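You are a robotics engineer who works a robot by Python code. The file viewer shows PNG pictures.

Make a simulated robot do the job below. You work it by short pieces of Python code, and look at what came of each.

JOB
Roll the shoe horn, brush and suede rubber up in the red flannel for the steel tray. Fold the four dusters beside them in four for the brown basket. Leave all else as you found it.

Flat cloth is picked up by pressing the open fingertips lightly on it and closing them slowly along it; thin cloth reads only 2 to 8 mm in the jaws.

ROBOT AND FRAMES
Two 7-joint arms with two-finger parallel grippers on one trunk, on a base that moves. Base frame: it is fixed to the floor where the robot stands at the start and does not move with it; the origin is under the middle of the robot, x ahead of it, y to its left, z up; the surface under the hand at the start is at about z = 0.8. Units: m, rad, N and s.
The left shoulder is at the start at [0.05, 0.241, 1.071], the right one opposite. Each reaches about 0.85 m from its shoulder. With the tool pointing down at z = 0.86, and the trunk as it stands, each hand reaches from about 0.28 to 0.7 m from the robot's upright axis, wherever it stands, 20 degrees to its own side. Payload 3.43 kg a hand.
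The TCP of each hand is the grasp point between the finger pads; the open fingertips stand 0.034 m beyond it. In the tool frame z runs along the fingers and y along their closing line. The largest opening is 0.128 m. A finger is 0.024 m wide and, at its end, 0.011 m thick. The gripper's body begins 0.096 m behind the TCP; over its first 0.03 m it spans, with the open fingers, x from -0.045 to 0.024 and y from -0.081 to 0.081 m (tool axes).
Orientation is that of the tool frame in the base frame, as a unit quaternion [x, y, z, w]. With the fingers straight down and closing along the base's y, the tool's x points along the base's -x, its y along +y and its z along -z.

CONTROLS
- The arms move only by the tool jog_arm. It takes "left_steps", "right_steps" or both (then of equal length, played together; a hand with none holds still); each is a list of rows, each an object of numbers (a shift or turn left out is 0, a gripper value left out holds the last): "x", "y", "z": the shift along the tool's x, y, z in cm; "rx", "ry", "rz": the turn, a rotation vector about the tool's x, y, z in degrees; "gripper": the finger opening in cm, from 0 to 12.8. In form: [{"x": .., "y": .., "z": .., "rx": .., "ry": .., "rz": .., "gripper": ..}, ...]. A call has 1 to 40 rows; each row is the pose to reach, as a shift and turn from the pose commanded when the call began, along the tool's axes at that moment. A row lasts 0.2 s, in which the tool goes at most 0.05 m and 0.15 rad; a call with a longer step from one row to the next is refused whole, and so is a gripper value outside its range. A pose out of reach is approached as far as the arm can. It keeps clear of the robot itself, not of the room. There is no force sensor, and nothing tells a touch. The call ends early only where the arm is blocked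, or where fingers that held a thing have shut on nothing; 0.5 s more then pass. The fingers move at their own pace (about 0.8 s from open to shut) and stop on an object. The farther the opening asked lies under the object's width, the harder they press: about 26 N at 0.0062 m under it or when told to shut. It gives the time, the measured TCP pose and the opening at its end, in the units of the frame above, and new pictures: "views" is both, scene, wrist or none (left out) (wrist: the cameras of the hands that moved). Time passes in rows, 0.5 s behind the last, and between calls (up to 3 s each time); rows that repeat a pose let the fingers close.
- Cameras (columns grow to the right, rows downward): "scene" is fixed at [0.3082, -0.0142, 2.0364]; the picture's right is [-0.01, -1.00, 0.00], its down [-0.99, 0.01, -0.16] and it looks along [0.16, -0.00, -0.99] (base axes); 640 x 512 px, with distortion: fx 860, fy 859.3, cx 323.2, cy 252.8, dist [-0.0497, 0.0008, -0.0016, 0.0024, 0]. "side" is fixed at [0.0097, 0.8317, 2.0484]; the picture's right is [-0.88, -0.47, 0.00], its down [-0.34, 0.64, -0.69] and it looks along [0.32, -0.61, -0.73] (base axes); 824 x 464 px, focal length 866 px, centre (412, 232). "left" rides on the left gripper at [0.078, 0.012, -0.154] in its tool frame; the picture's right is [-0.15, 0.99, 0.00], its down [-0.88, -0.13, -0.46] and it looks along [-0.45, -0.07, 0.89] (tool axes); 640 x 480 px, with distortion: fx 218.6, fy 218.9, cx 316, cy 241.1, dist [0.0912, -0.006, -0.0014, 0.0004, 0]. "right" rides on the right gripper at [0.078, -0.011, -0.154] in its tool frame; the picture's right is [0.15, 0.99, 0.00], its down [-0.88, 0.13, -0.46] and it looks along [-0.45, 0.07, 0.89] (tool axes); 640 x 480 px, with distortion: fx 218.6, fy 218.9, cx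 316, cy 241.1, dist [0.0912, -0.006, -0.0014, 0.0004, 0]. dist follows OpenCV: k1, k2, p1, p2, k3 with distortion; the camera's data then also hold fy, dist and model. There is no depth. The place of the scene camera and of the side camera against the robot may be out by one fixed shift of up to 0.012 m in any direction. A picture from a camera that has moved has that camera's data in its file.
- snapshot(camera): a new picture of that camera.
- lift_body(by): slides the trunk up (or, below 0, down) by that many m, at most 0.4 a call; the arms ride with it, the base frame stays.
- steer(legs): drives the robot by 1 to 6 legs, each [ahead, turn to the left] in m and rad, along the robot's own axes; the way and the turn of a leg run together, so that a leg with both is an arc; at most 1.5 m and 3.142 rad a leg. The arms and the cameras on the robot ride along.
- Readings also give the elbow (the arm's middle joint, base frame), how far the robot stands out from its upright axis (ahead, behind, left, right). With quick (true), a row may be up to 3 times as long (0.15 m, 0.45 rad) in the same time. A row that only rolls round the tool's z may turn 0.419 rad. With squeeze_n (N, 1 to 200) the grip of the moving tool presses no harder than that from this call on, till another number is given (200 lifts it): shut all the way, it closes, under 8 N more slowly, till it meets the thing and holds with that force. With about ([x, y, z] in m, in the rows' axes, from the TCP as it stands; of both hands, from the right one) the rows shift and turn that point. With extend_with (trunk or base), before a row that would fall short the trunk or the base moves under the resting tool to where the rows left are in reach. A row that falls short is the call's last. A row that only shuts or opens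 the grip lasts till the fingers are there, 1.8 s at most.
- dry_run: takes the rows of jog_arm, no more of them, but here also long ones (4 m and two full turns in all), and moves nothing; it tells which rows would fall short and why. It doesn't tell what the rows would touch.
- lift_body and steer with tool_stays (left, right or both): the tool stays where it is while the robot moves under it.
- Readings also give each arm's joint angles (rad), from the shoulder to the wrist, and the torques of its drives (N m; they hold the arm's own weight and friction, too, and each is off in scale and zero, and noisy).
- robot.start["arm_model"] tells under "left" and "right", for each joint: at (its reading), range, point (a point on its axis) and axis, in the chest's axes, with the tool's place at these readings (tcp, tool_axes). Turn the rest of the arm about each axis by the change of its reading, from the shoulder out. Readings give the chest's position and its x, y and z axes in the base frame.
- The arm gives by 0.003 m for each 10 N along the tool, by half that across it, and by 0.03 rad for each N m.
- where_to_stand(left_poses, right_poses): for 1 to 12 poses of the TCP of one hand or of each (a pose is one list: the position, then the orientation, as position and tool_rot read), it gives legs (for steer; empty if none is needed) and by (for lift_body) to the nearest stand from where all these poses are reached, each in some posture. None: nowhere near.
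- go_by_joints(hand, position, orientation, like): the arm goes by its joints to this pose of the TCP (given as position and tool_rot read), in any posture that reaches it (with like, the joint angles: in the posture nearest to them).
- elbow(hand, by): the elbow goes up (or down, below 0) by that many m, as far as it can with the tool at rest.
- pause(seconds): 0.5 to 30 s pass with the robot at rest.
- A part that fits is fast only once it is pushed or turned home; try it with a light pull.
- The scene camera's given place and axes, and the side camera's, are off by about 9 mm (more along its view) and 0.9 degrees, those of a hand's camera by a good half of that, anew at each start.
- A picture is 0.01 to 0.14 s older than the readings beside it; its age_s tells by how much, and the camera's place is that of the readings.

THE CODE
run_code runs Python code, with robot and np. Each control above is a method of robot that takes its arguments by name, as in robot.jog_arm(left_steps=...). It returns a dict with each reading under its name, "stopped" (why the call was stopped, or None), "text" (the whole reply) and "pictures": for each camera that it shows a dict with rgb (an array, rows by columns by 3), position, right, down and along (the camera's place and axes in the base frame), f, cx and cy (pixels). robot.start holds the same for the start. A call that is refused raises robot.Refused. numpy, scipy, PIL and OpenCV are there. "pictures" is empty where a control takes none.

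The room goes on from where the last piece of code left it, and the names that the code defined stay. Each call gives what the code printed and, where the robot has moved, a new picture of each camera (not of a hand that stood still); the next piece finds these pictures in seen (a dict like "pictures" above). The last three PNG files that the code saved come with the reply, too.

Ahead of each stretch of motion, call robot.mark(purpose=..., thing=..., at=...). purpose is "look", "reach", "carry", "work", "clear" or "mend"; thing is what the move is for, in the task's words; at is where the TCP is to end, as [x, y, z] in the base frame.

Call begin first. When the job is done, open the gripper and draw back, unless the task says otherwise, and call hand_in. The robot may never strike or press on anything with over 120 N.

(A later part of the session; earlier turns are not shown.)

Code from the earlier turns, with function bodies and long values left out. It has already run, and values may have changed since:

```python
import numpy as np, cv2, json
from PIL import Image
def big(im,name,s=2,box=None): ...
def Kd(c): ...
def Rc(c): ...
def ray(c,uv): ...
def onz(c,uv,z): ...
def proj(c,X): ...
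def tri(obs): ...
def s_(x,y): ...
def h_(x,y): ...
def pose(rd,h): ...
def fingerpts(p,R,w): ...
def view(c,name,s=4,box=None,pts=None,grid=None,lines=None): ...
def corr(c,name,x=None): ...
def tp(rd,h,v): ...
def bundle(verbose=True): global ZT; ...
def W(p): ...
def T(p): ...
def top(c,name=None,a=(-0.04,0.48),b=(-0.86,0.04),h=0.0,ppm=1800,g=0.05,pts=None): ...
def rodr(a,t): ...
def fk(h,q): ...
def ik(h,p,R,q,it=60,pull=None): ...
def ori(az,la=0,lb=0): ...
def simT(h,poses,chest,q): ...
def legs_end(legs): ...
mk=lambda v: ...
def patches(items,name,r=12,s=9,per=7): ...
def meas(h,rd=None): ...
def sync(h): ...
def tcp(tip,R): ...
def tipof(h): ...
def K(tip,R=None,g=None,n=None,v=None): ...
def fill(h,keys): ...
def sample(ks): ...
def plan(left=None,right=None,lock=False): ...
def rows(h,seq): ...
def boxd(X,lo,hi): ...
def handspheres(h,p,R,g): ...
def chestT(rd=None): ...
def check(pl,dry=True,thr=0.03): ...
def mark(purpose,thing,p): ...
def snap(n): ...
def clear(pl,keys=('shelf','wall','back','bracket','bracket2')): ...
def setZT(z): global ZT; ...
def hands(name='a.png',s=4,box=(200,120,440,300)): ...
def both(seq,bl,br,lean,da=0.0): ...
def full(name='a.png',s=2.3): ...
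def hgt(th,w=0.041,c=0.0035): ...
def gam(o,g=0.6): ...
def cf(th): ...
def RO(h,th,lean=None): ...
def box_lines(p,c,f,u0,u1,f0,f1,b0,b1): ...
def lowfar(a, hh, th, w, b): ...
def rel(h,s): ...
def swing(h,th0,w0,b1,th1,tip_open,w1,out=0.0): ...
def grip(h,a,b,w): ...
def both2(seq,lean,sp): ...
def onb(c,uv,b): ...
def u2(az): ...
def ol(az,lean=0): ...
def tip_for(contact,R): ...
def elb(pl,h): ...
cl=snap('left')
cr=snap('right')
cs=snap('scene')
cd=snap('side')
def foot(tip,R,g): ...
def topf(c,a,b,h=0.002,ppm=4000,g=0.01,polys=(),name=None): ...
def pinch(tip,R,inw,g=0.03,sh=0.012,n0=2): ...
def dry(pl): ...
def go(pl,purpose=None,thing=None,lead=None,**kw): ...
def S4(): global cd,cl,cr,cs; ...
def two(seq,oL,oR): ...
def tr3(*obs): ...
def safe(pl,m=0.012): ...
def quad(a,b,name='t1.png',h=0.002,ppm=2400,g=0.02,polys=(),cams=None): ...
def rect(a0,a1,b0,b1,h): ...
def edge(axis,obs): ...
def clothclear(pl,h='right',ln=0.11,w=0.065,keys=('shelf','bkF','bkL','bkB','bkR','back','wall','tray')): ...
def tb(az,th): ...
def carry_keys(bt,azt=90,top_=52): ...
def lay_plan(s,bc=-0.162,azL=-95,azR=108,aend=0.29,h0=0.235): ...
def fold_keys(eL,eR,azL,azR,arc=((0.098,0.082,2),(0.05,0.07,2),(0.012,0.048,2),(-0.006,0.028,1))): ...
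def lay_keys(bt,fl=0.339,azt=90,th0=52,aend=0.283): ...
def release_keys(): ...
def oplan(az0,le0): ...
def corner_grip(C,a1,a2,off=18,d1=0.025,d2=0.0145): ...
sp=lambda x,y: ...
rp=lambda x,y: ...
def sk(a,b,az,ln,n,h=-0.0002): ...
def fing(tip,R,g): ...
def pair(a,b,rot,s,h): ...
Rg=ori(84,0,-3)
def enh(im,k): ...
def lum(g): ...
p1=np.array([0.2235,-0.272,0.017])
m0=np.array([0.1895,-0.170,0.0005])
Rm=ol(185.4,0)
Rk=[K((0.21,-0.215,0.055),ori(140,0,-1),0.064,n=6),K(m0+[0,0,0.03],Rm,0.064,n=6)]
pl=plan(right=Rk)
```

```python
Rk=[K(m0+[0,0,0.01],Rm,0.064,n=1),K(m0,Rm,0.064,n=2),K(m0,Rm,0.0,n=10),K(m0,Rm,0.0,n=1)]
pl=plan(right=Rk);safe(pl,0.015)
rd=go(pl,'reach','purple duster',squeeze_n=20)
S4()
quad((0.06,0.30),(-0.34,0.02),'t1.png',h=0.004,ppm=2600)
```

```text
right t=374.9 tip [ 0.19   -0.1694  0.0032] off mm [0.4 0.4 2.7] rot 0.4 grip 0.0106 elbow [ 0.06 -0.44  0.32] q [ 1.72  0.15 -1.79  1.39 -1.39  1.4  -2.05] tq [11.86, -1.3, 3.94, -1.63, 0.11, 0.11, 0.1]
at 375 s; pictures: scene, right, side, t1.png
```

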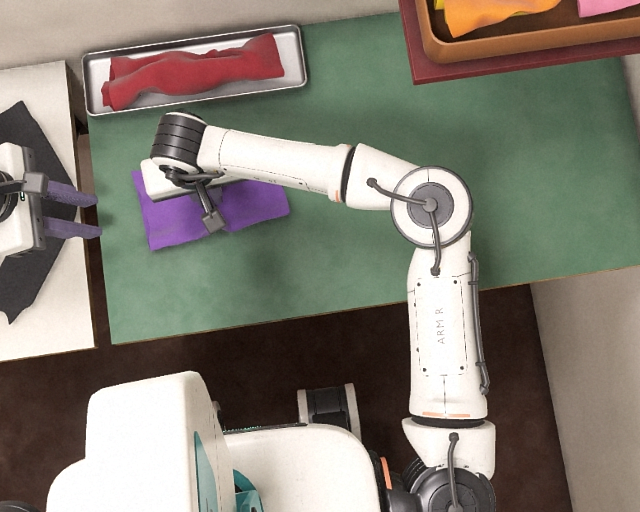

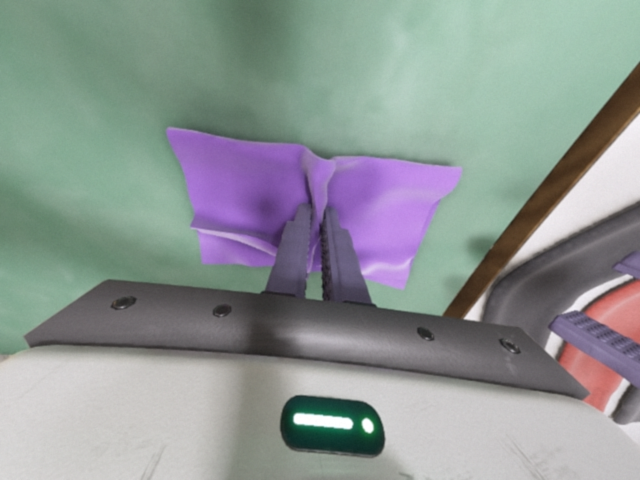

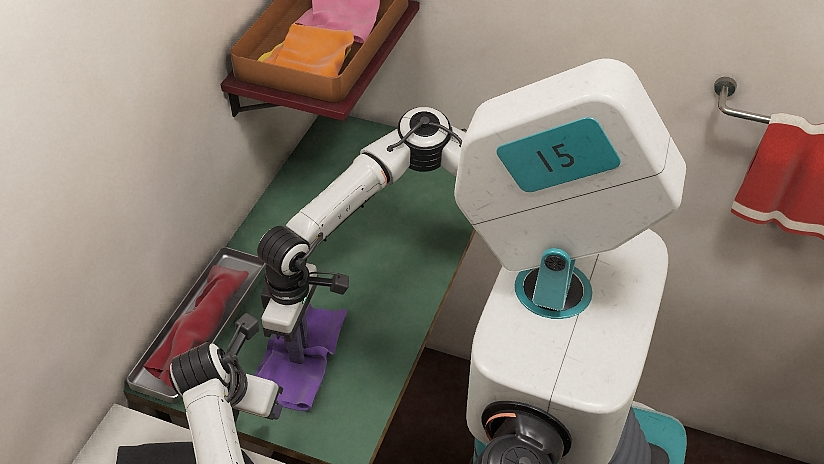

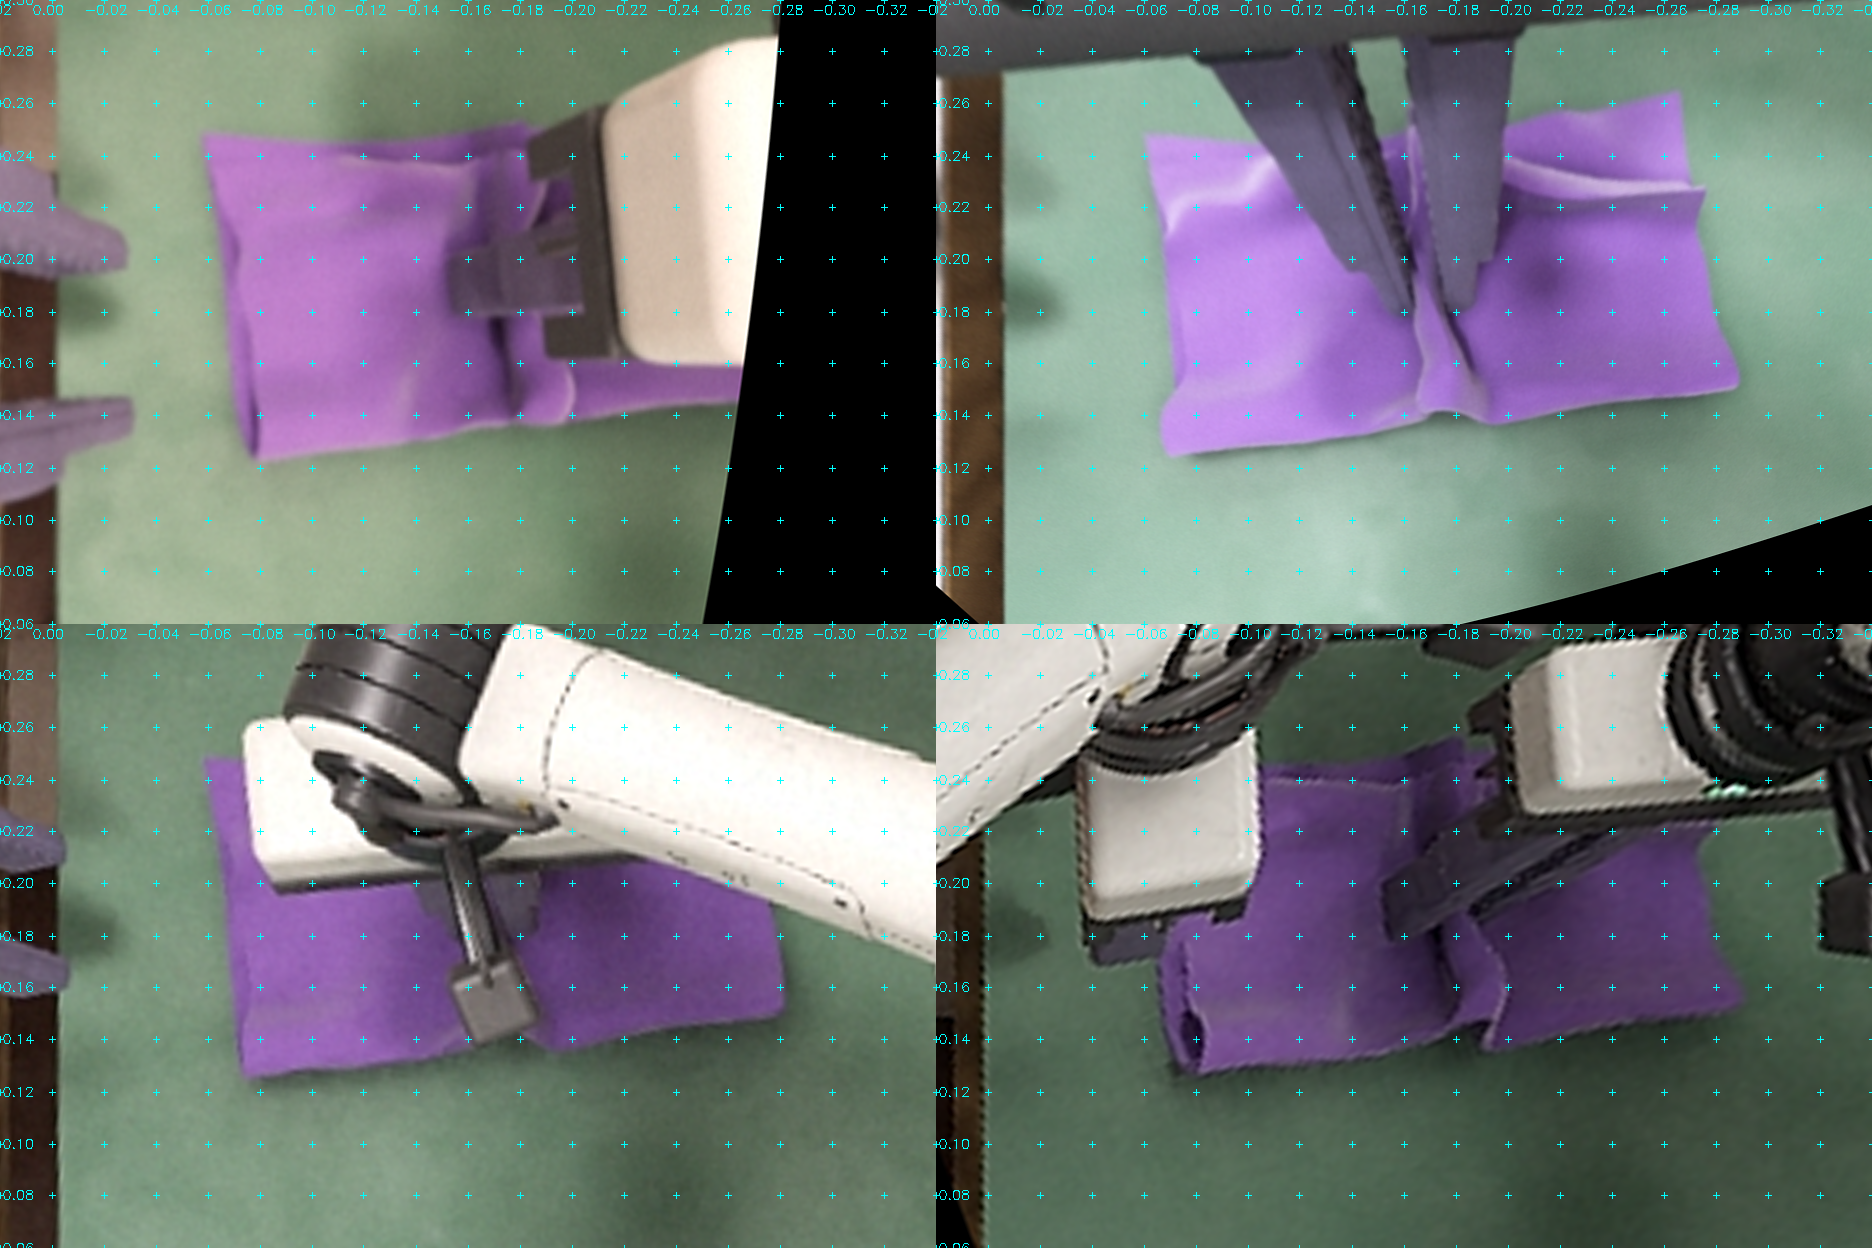

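```python
r=robot.snapshot(camera='right');print({k:v for k,v in r.items() if 'grip' in k or k=='time'}, r['text'][:300])
```

```text
{} taken
at 375 s; pictures: none, as the robot has not moved
```

```python
Rk=[K(m0+[0,0,0.002],Rm,0.0,n=2),K(m0+[0,0,0.04],Rm,0.0,n=3),K(m0+[0,-0.003,0.15],Rm,0.0,n=4)]
pl=plan(right=Rk);safe(pl,0.015)
rd=go(pl,'work','purple duster')
S4()
Image.fromarray(enh(cd['rgb'][250:420,210:400],7)).save('t1.png')
Image.fromarray(enh(cr['rgb'][100:320,190:450],5.5)).save('t2.png')
Image.fromarray(enh(cl['rgb'][0:200,160:440],5.5)).save('t3.png')
```

```text
right t=377.2 tip [ 0.1897 -0.1728  0.1512] off mm [0.4 0.  0.7] rot 0.4 grip 0.0032 elbow [ 0.04 -0.43  0.39] q [ 1.94  0.14 -1.65  1.27 -1.2   1.66 -2.12] tq [13.2, -0.32, 4.57, -3.26, -0.2, 0.21, 0.07]
at 377 s; pictures: scene, right, side, t1.png, t2.png, t3.png
```

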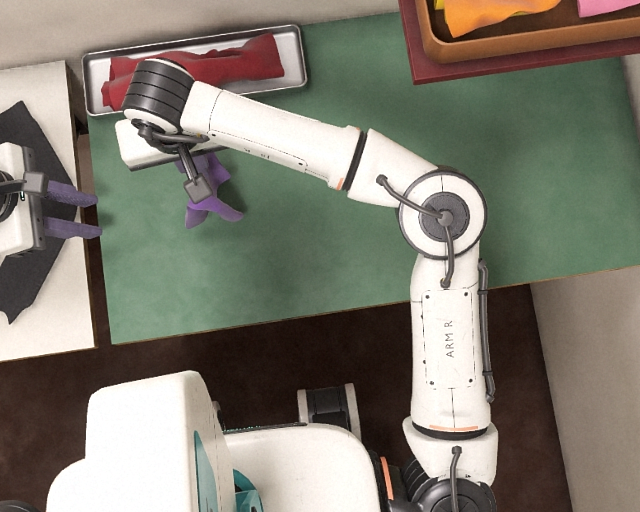

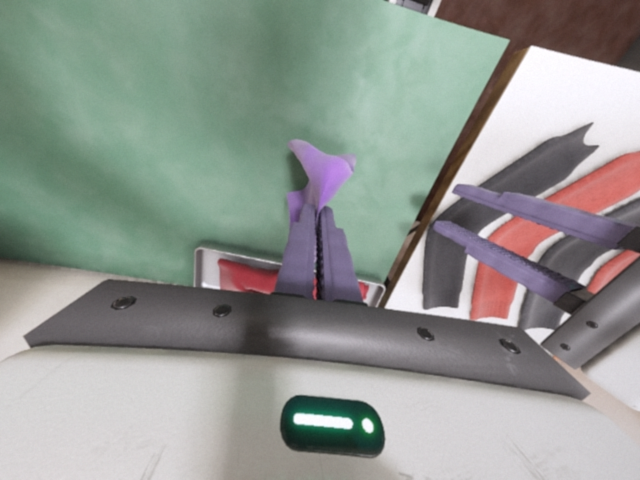

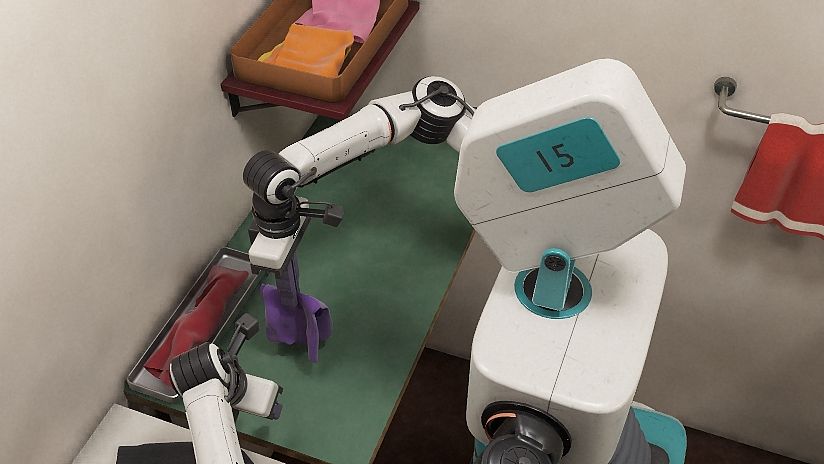

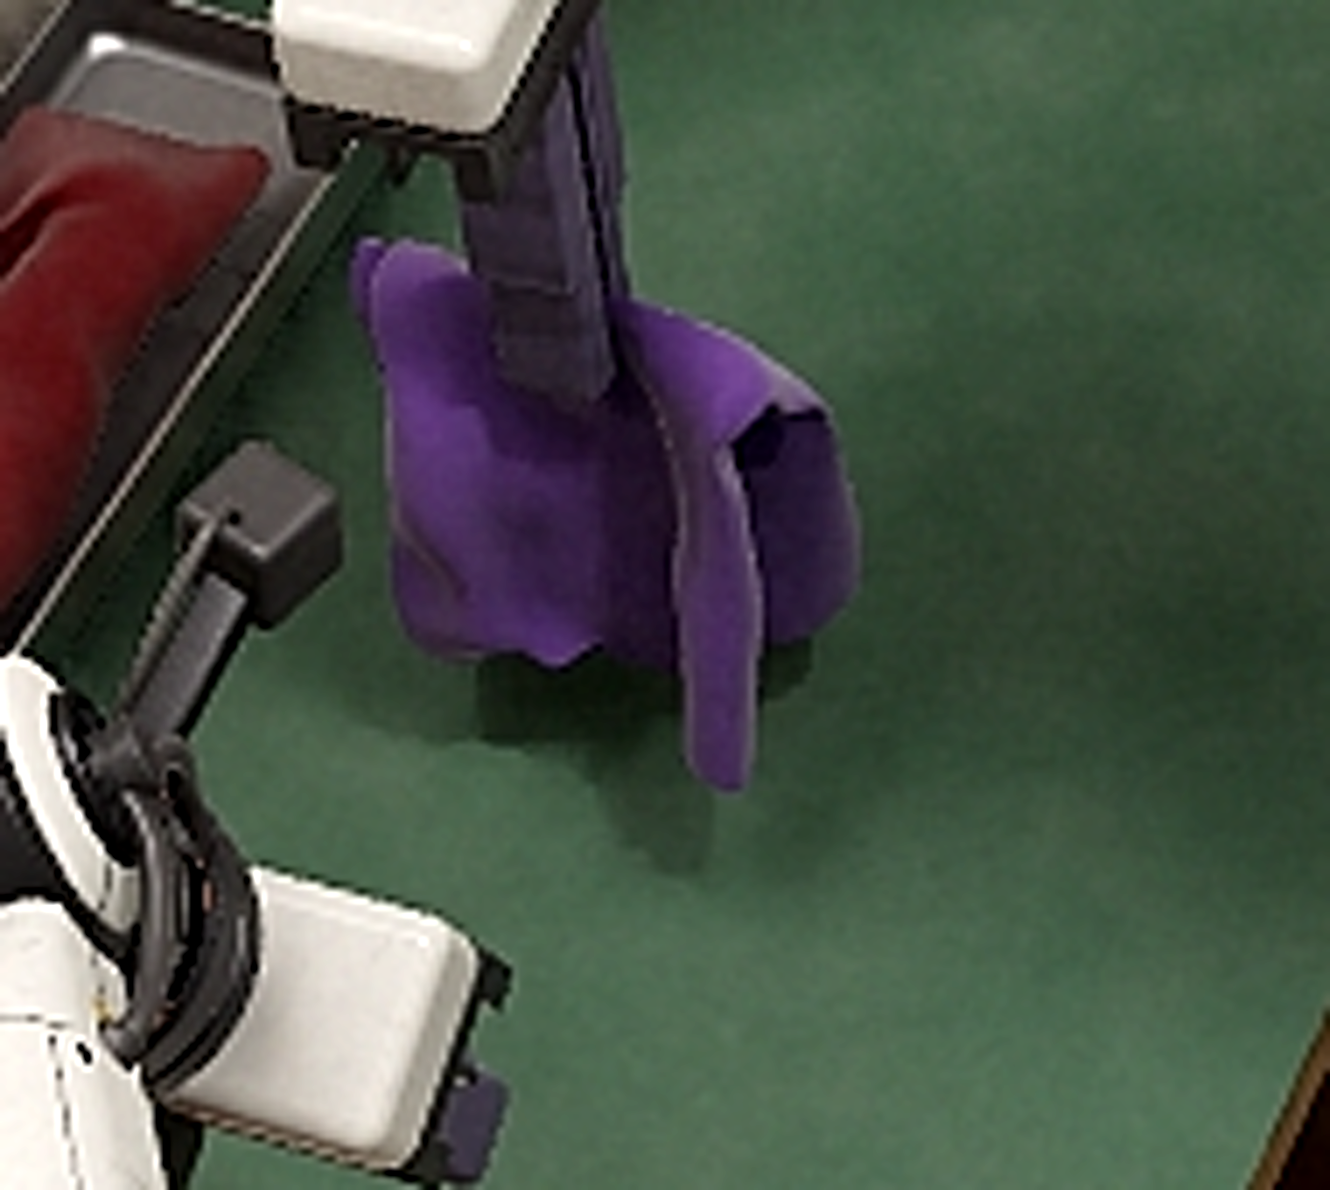

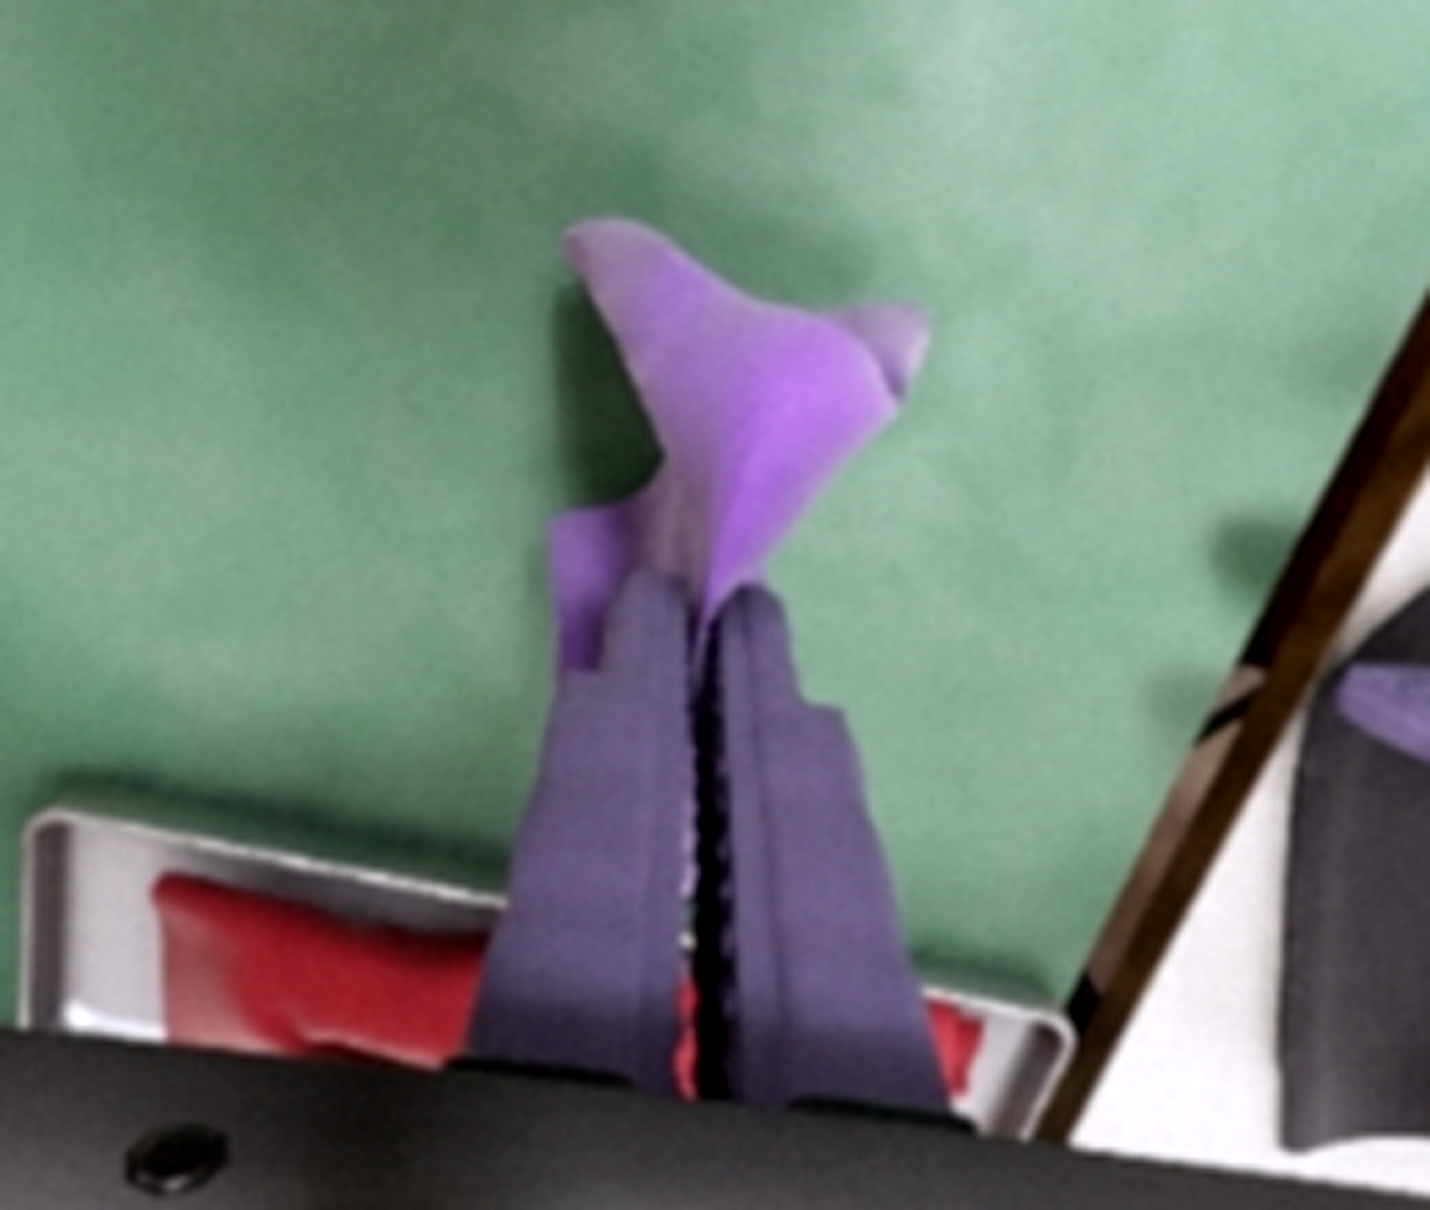

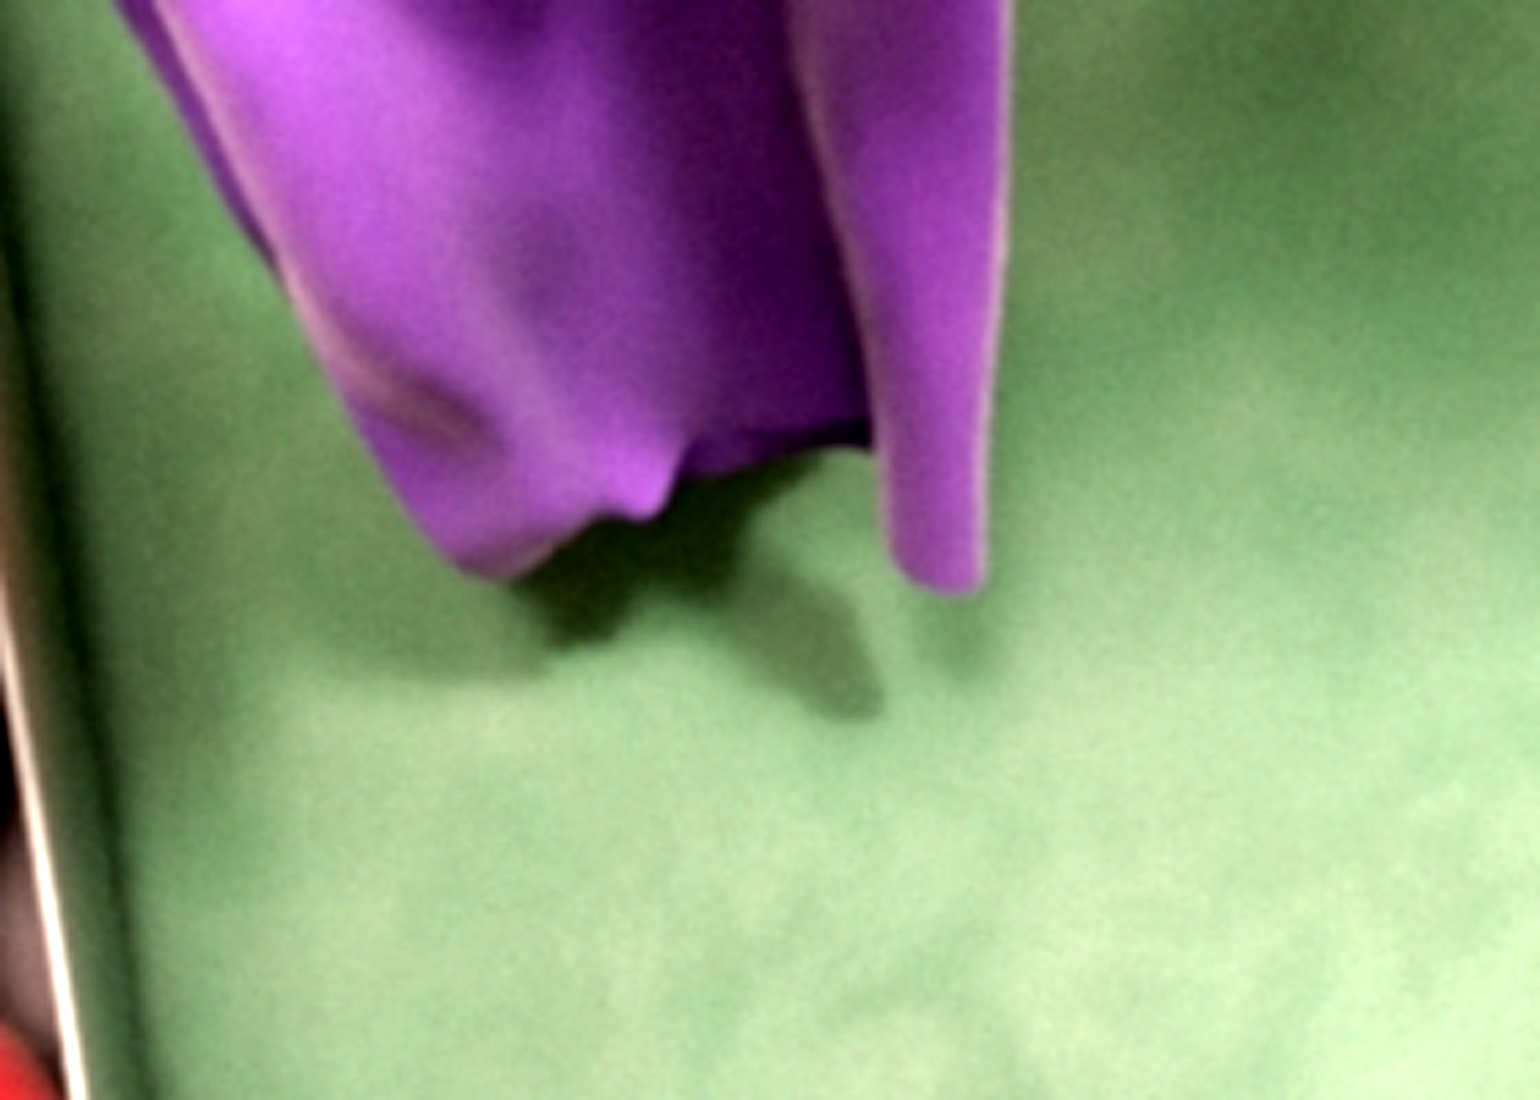

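```python
Ck=[K((0.17,-0.225,0.33),tb(150,14),0.0),K((0.18,-0.33,0.515),tb(115,36),0.0),K((0.26,-0.55,0.55),tb(92,50),0.0),K((0.345,-0.665,0.53),tb(86,58),0.0),K((0.393,-0.675,0.49),tb(86,60),0.0)]
pl=plan(right=Ck);check(pl,dry=True,thr=0.05);print(clothclear(pl,ln=0.12,w=0.075))
```

```text
right 26 rows; ikerr 0.000 lim 0.20 (6, 10) q [ 2.31  0.74 -1.66  0.65 -1.52  1.21 -1.64] near: {}
hands apart 0.086 at row 0
every row is in reach
{'bkF': (0.022, 13), 'bkL': (0.021, 13), 'bkB': (0.009, 25), 'bkR': (0.032, 25), 'shelf': (0.033, 25), 'back': (0.034, 25)}
at 379 s; pictures: scene, side
```

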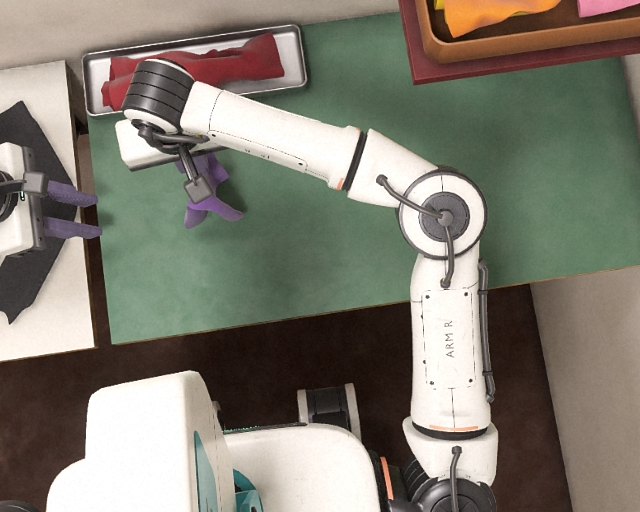

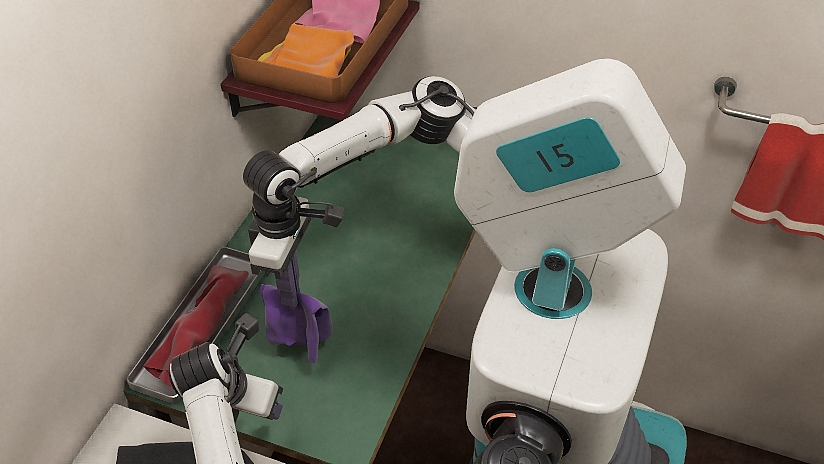

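```python
pl1={'right':pl['right'][:-3]};safe(pl1,0.02)
rd=go(pl1,'carry','purple duster')
S4()
Image.fromarray(cr['rgb']).resize((1600,1200),Image.LANCZOS).save('t1.png')
Image.fromarray(np.hstack([topf(c,(0.19,0.46),(-0.81,-0.44),0.352,2500,0.02,()) for c in (cr,cd)])).save('t2.png')
```

```text
right t=384.3 tip [ 0.3272 -0.6534  0.5361] off mm [ 2.  -0.9 -0.5] rot 0.4 grip 0.0032 elbow [-0.09 -0.6   0.46] q [ 2.46  0.74 -1.64  0.68 -1.54  1.43 -1.61] tq [10.59, -7.85, 2.25, -0.57, -0.22, -1.06, 0.24]
at 384 s; pictures: scene, right, side, t1.png, t2.png
```

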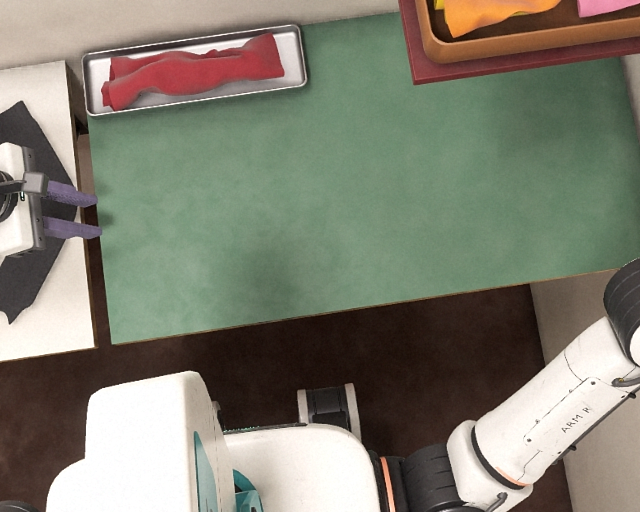

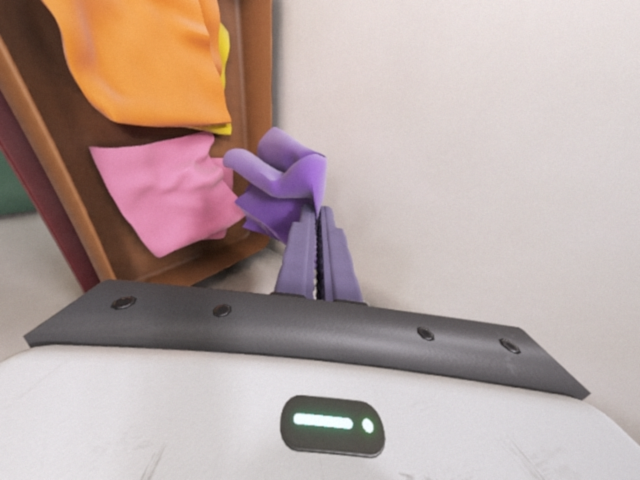

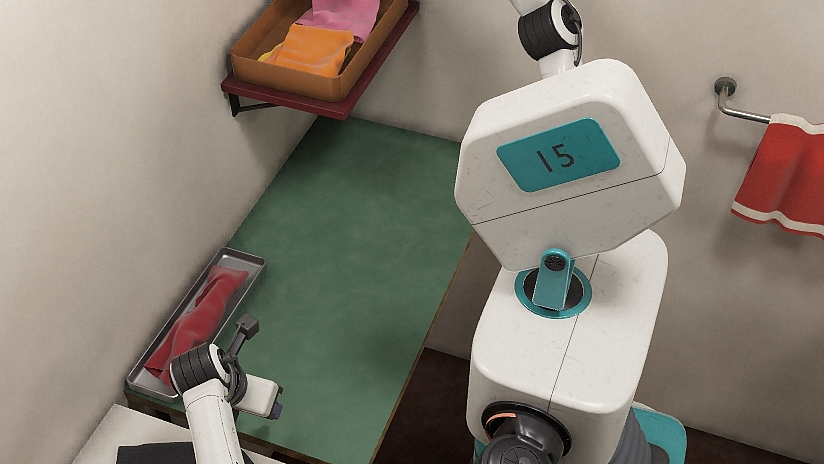

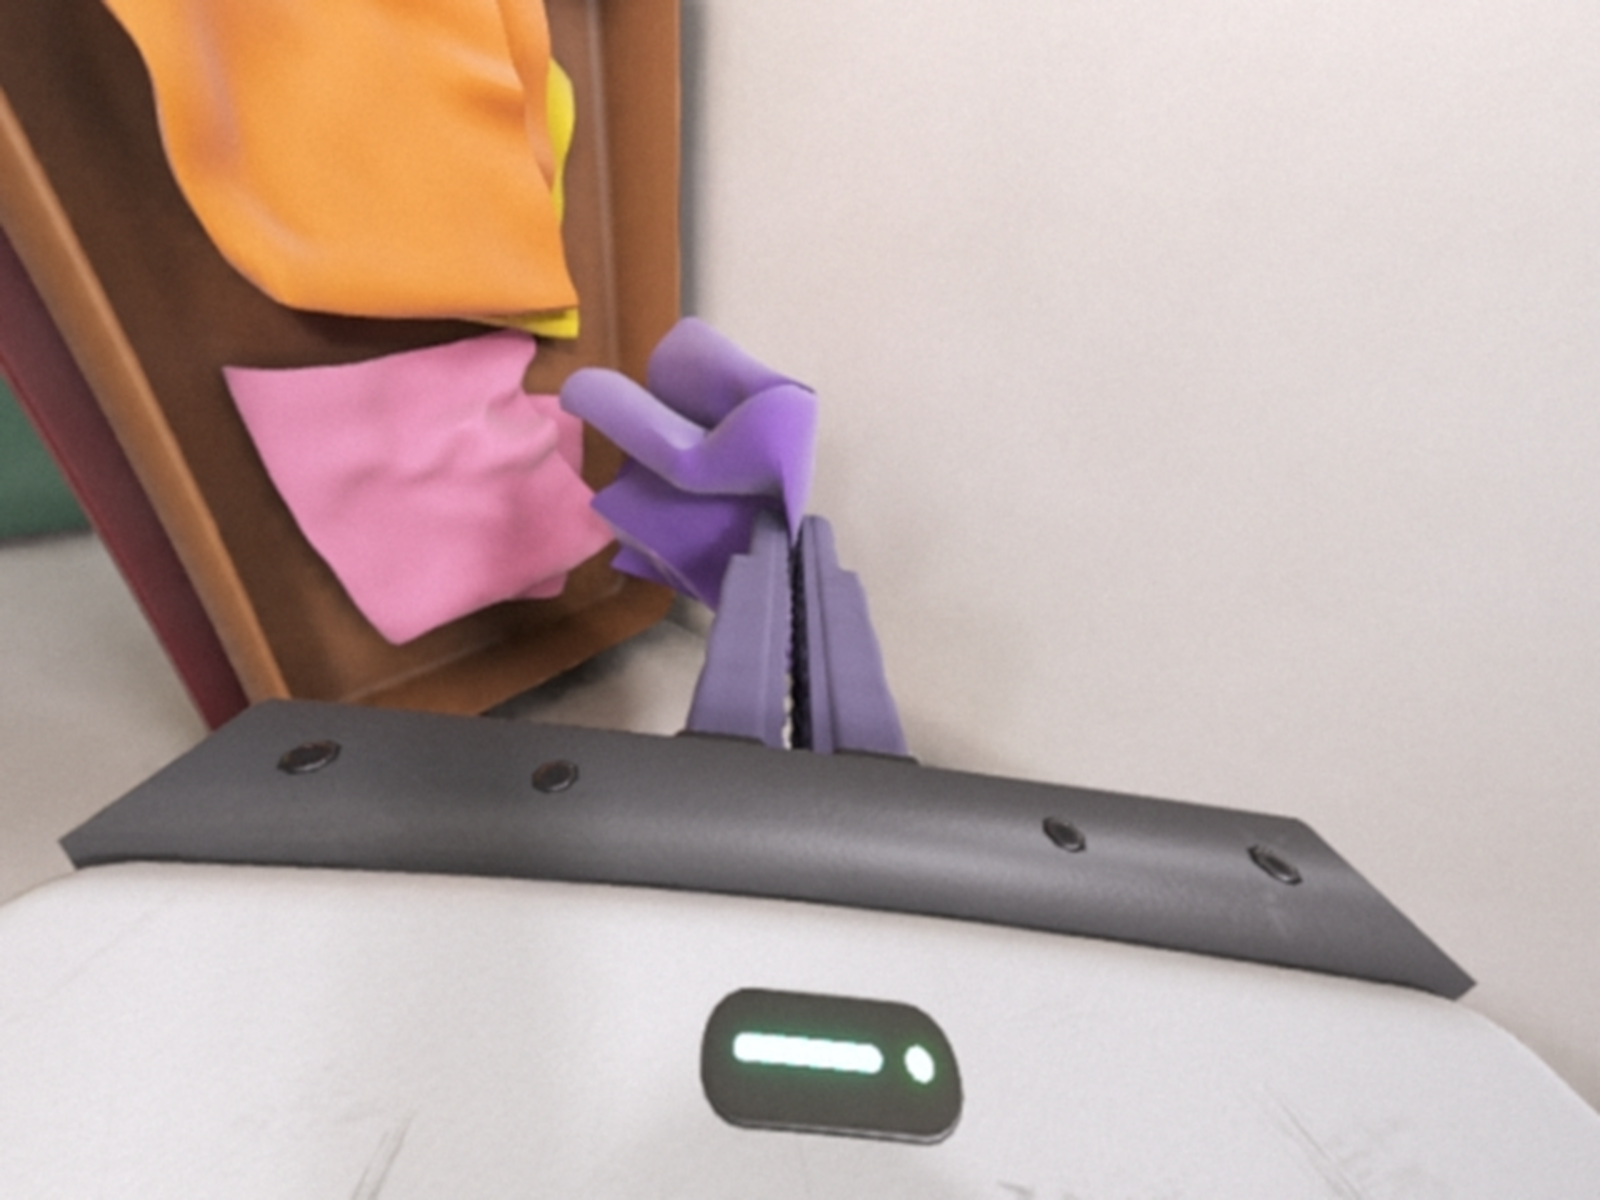

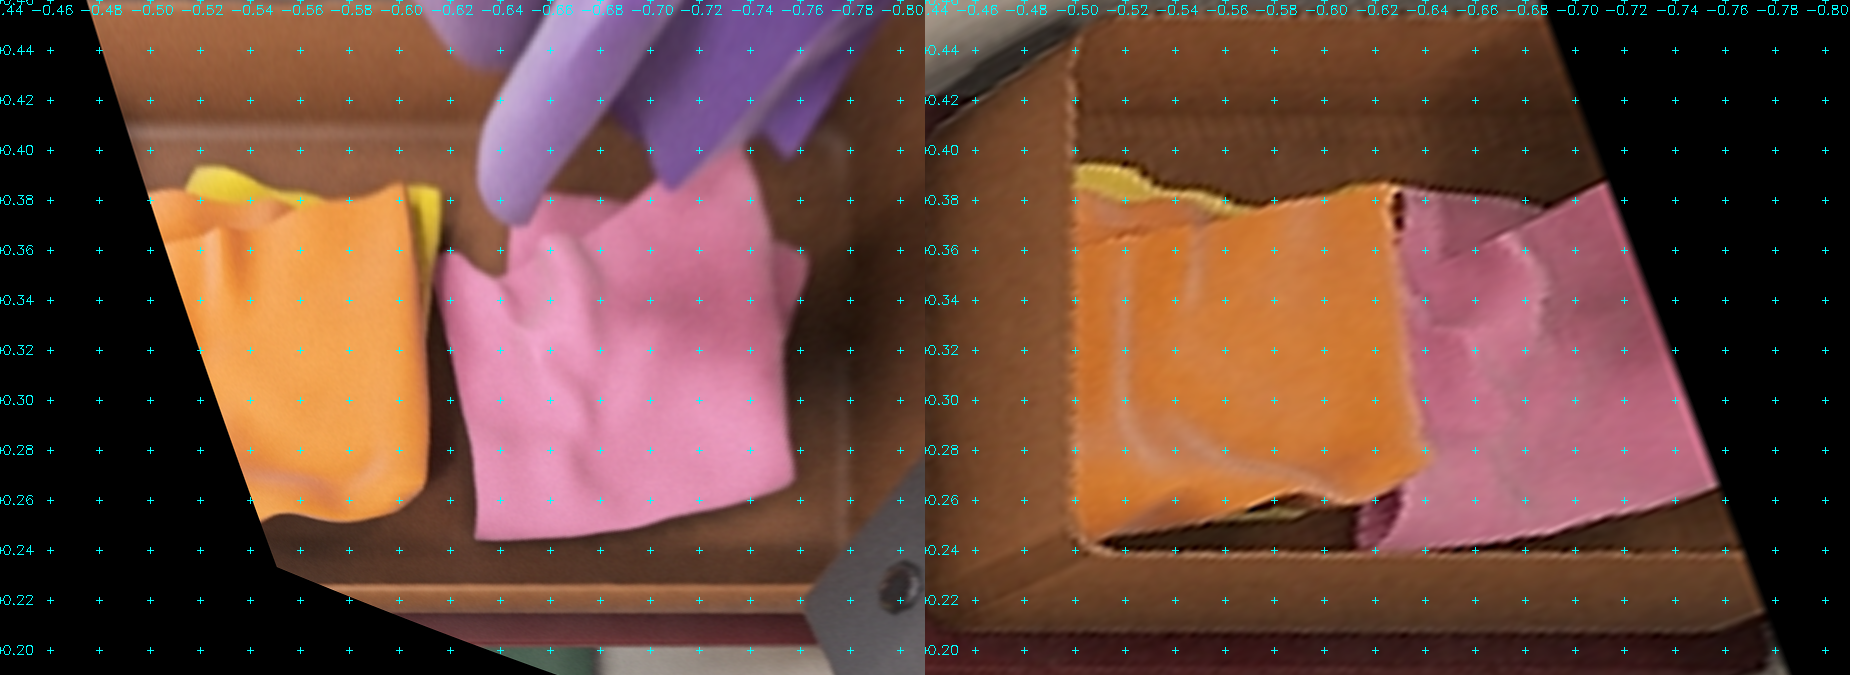

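```python
Ck=[K((0.372,-0.668,0.512),tb(86,59),0.0,n=2),K((0.393,-0.672,0.478),tb(87,59),0.0,n=2)]
pl=plan(right=Ck);check(pl,dry=False,thr=0.05);safe(pl,0.02)
rd=go(pl,'carry','purple duster')
S4()
Image.fromarray(cv2.resize(cr['rgb'][60:300,100:400],None,fx=5,fy=5,interpolation=cv2.INTER_CUBIC)).save('t1.png')
Image.fromarray(cv2.resize(cd['rgb'][0:100,250:420],None,fx=9,fy=9,interpolation=cv2.INTER_CUBIC)).save('t2.png')
```

```text
right 4 rows; ikerr 0.000 lim 0.56 (1, 0) q [ 2.29  0.77 -1.63  0.68 -1.52  1.21 -1.64] near: {}
hands apart 0.497 at row 2
right t=386.8 tip [ 0.3944 -0.673   0.4764] off mm [ 1.4 -0.9 -1.5] rot 0.3 grip 0.0032 elbow [-0.07 -0.61  0.43] q [ 2.28  0.76 -1.62  0.67 -1.53  1.22 -1.64] tq [12.37, -7.79, 3.13, -0.93, -0.02, -0.94, 0.12]
at 387 s; pictures: scene, right, side, t1.png, t2.png
```

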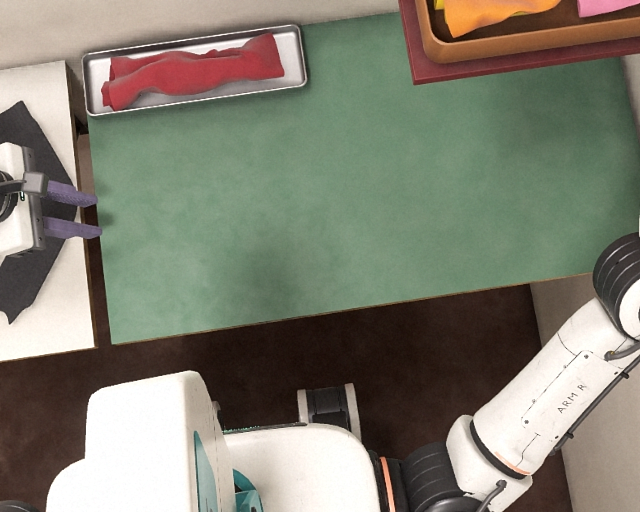

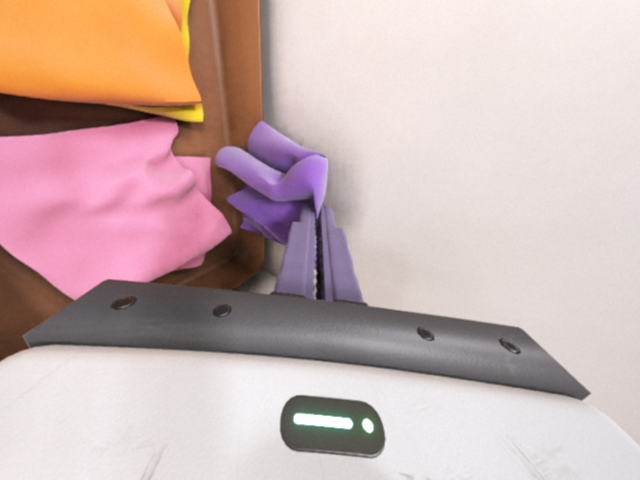

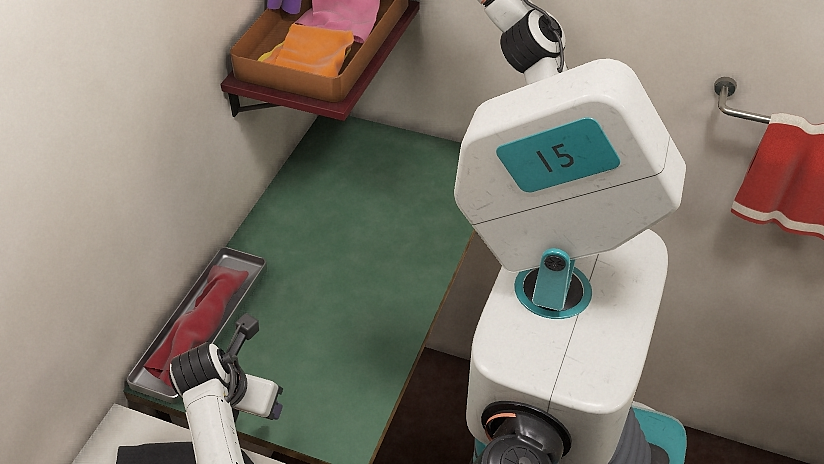

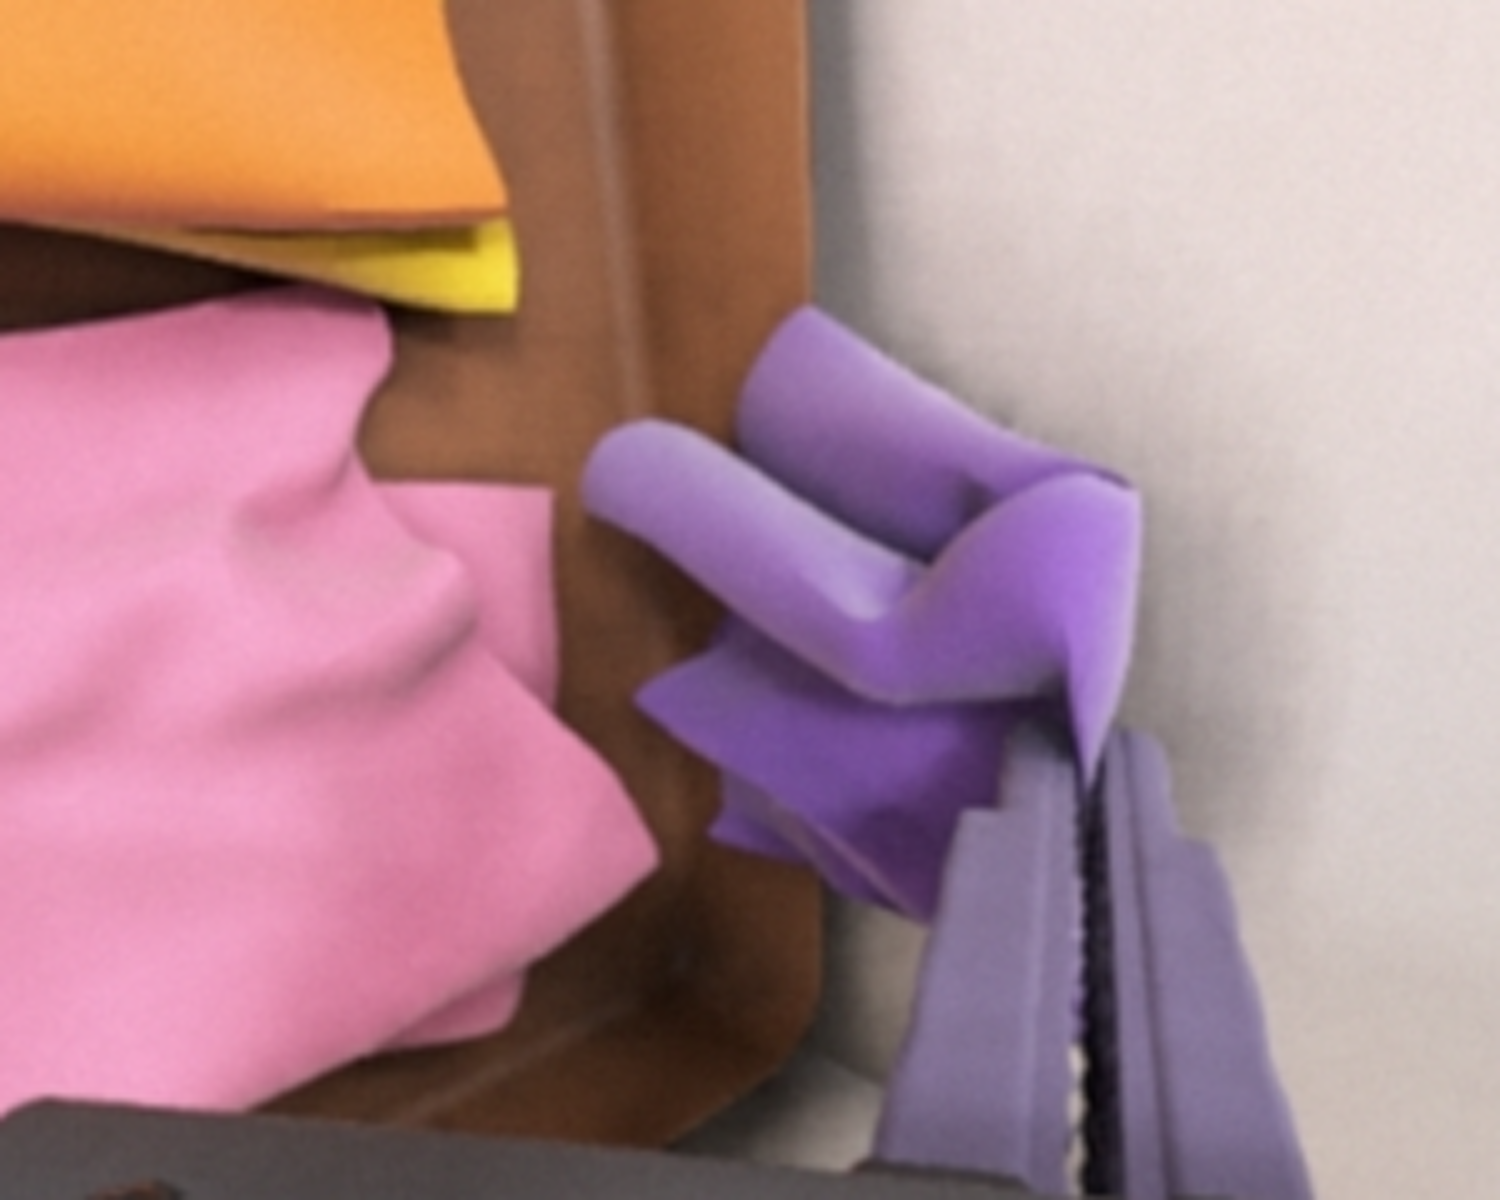

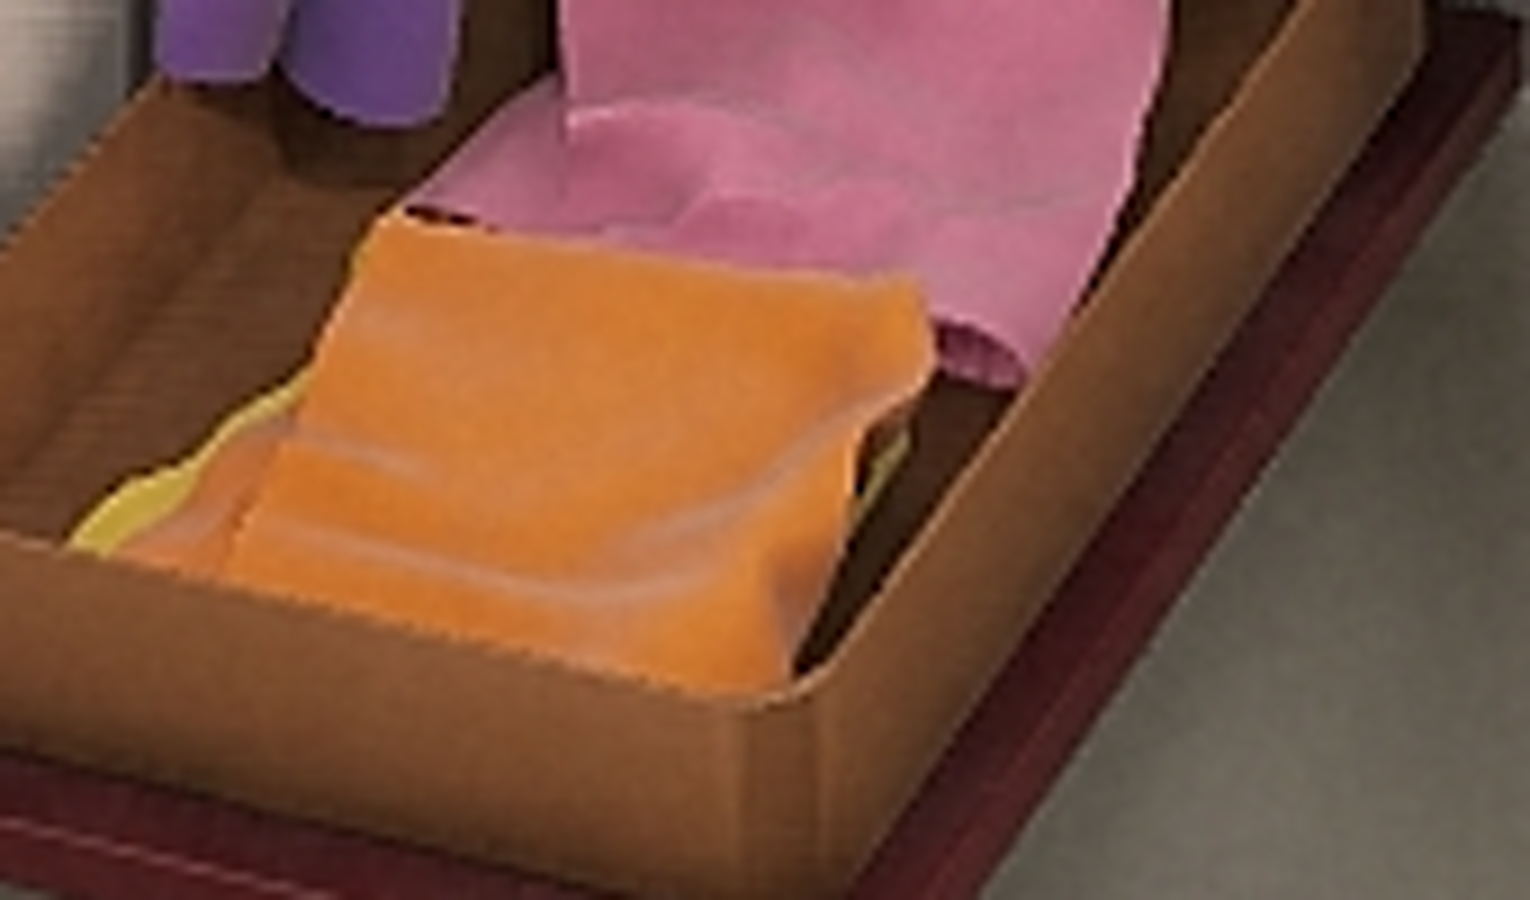

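```python
print(tr3((cr,(220.,156.)),(cd,(294.4,13.5))))
print(tr3((cr,(260.,122.)),(cd,(271.,8.9))))
Image.fromarray(topf(cr,(0.22,0.45),(-0.81,-0.56),0.346,4000,0.02,())).save('t1.png')
```

```text
(array([ 0.3891, -0.6431,  0.3623]), [array([-0.2, -0. ]), array([-0.1, -0.1])])
(array([ 0.4178, -0.6092,  0.3869]), [array([-1.5, -0.4]), array([-0.5, -0.6])])
at 387 s; pictures: t1.png
```

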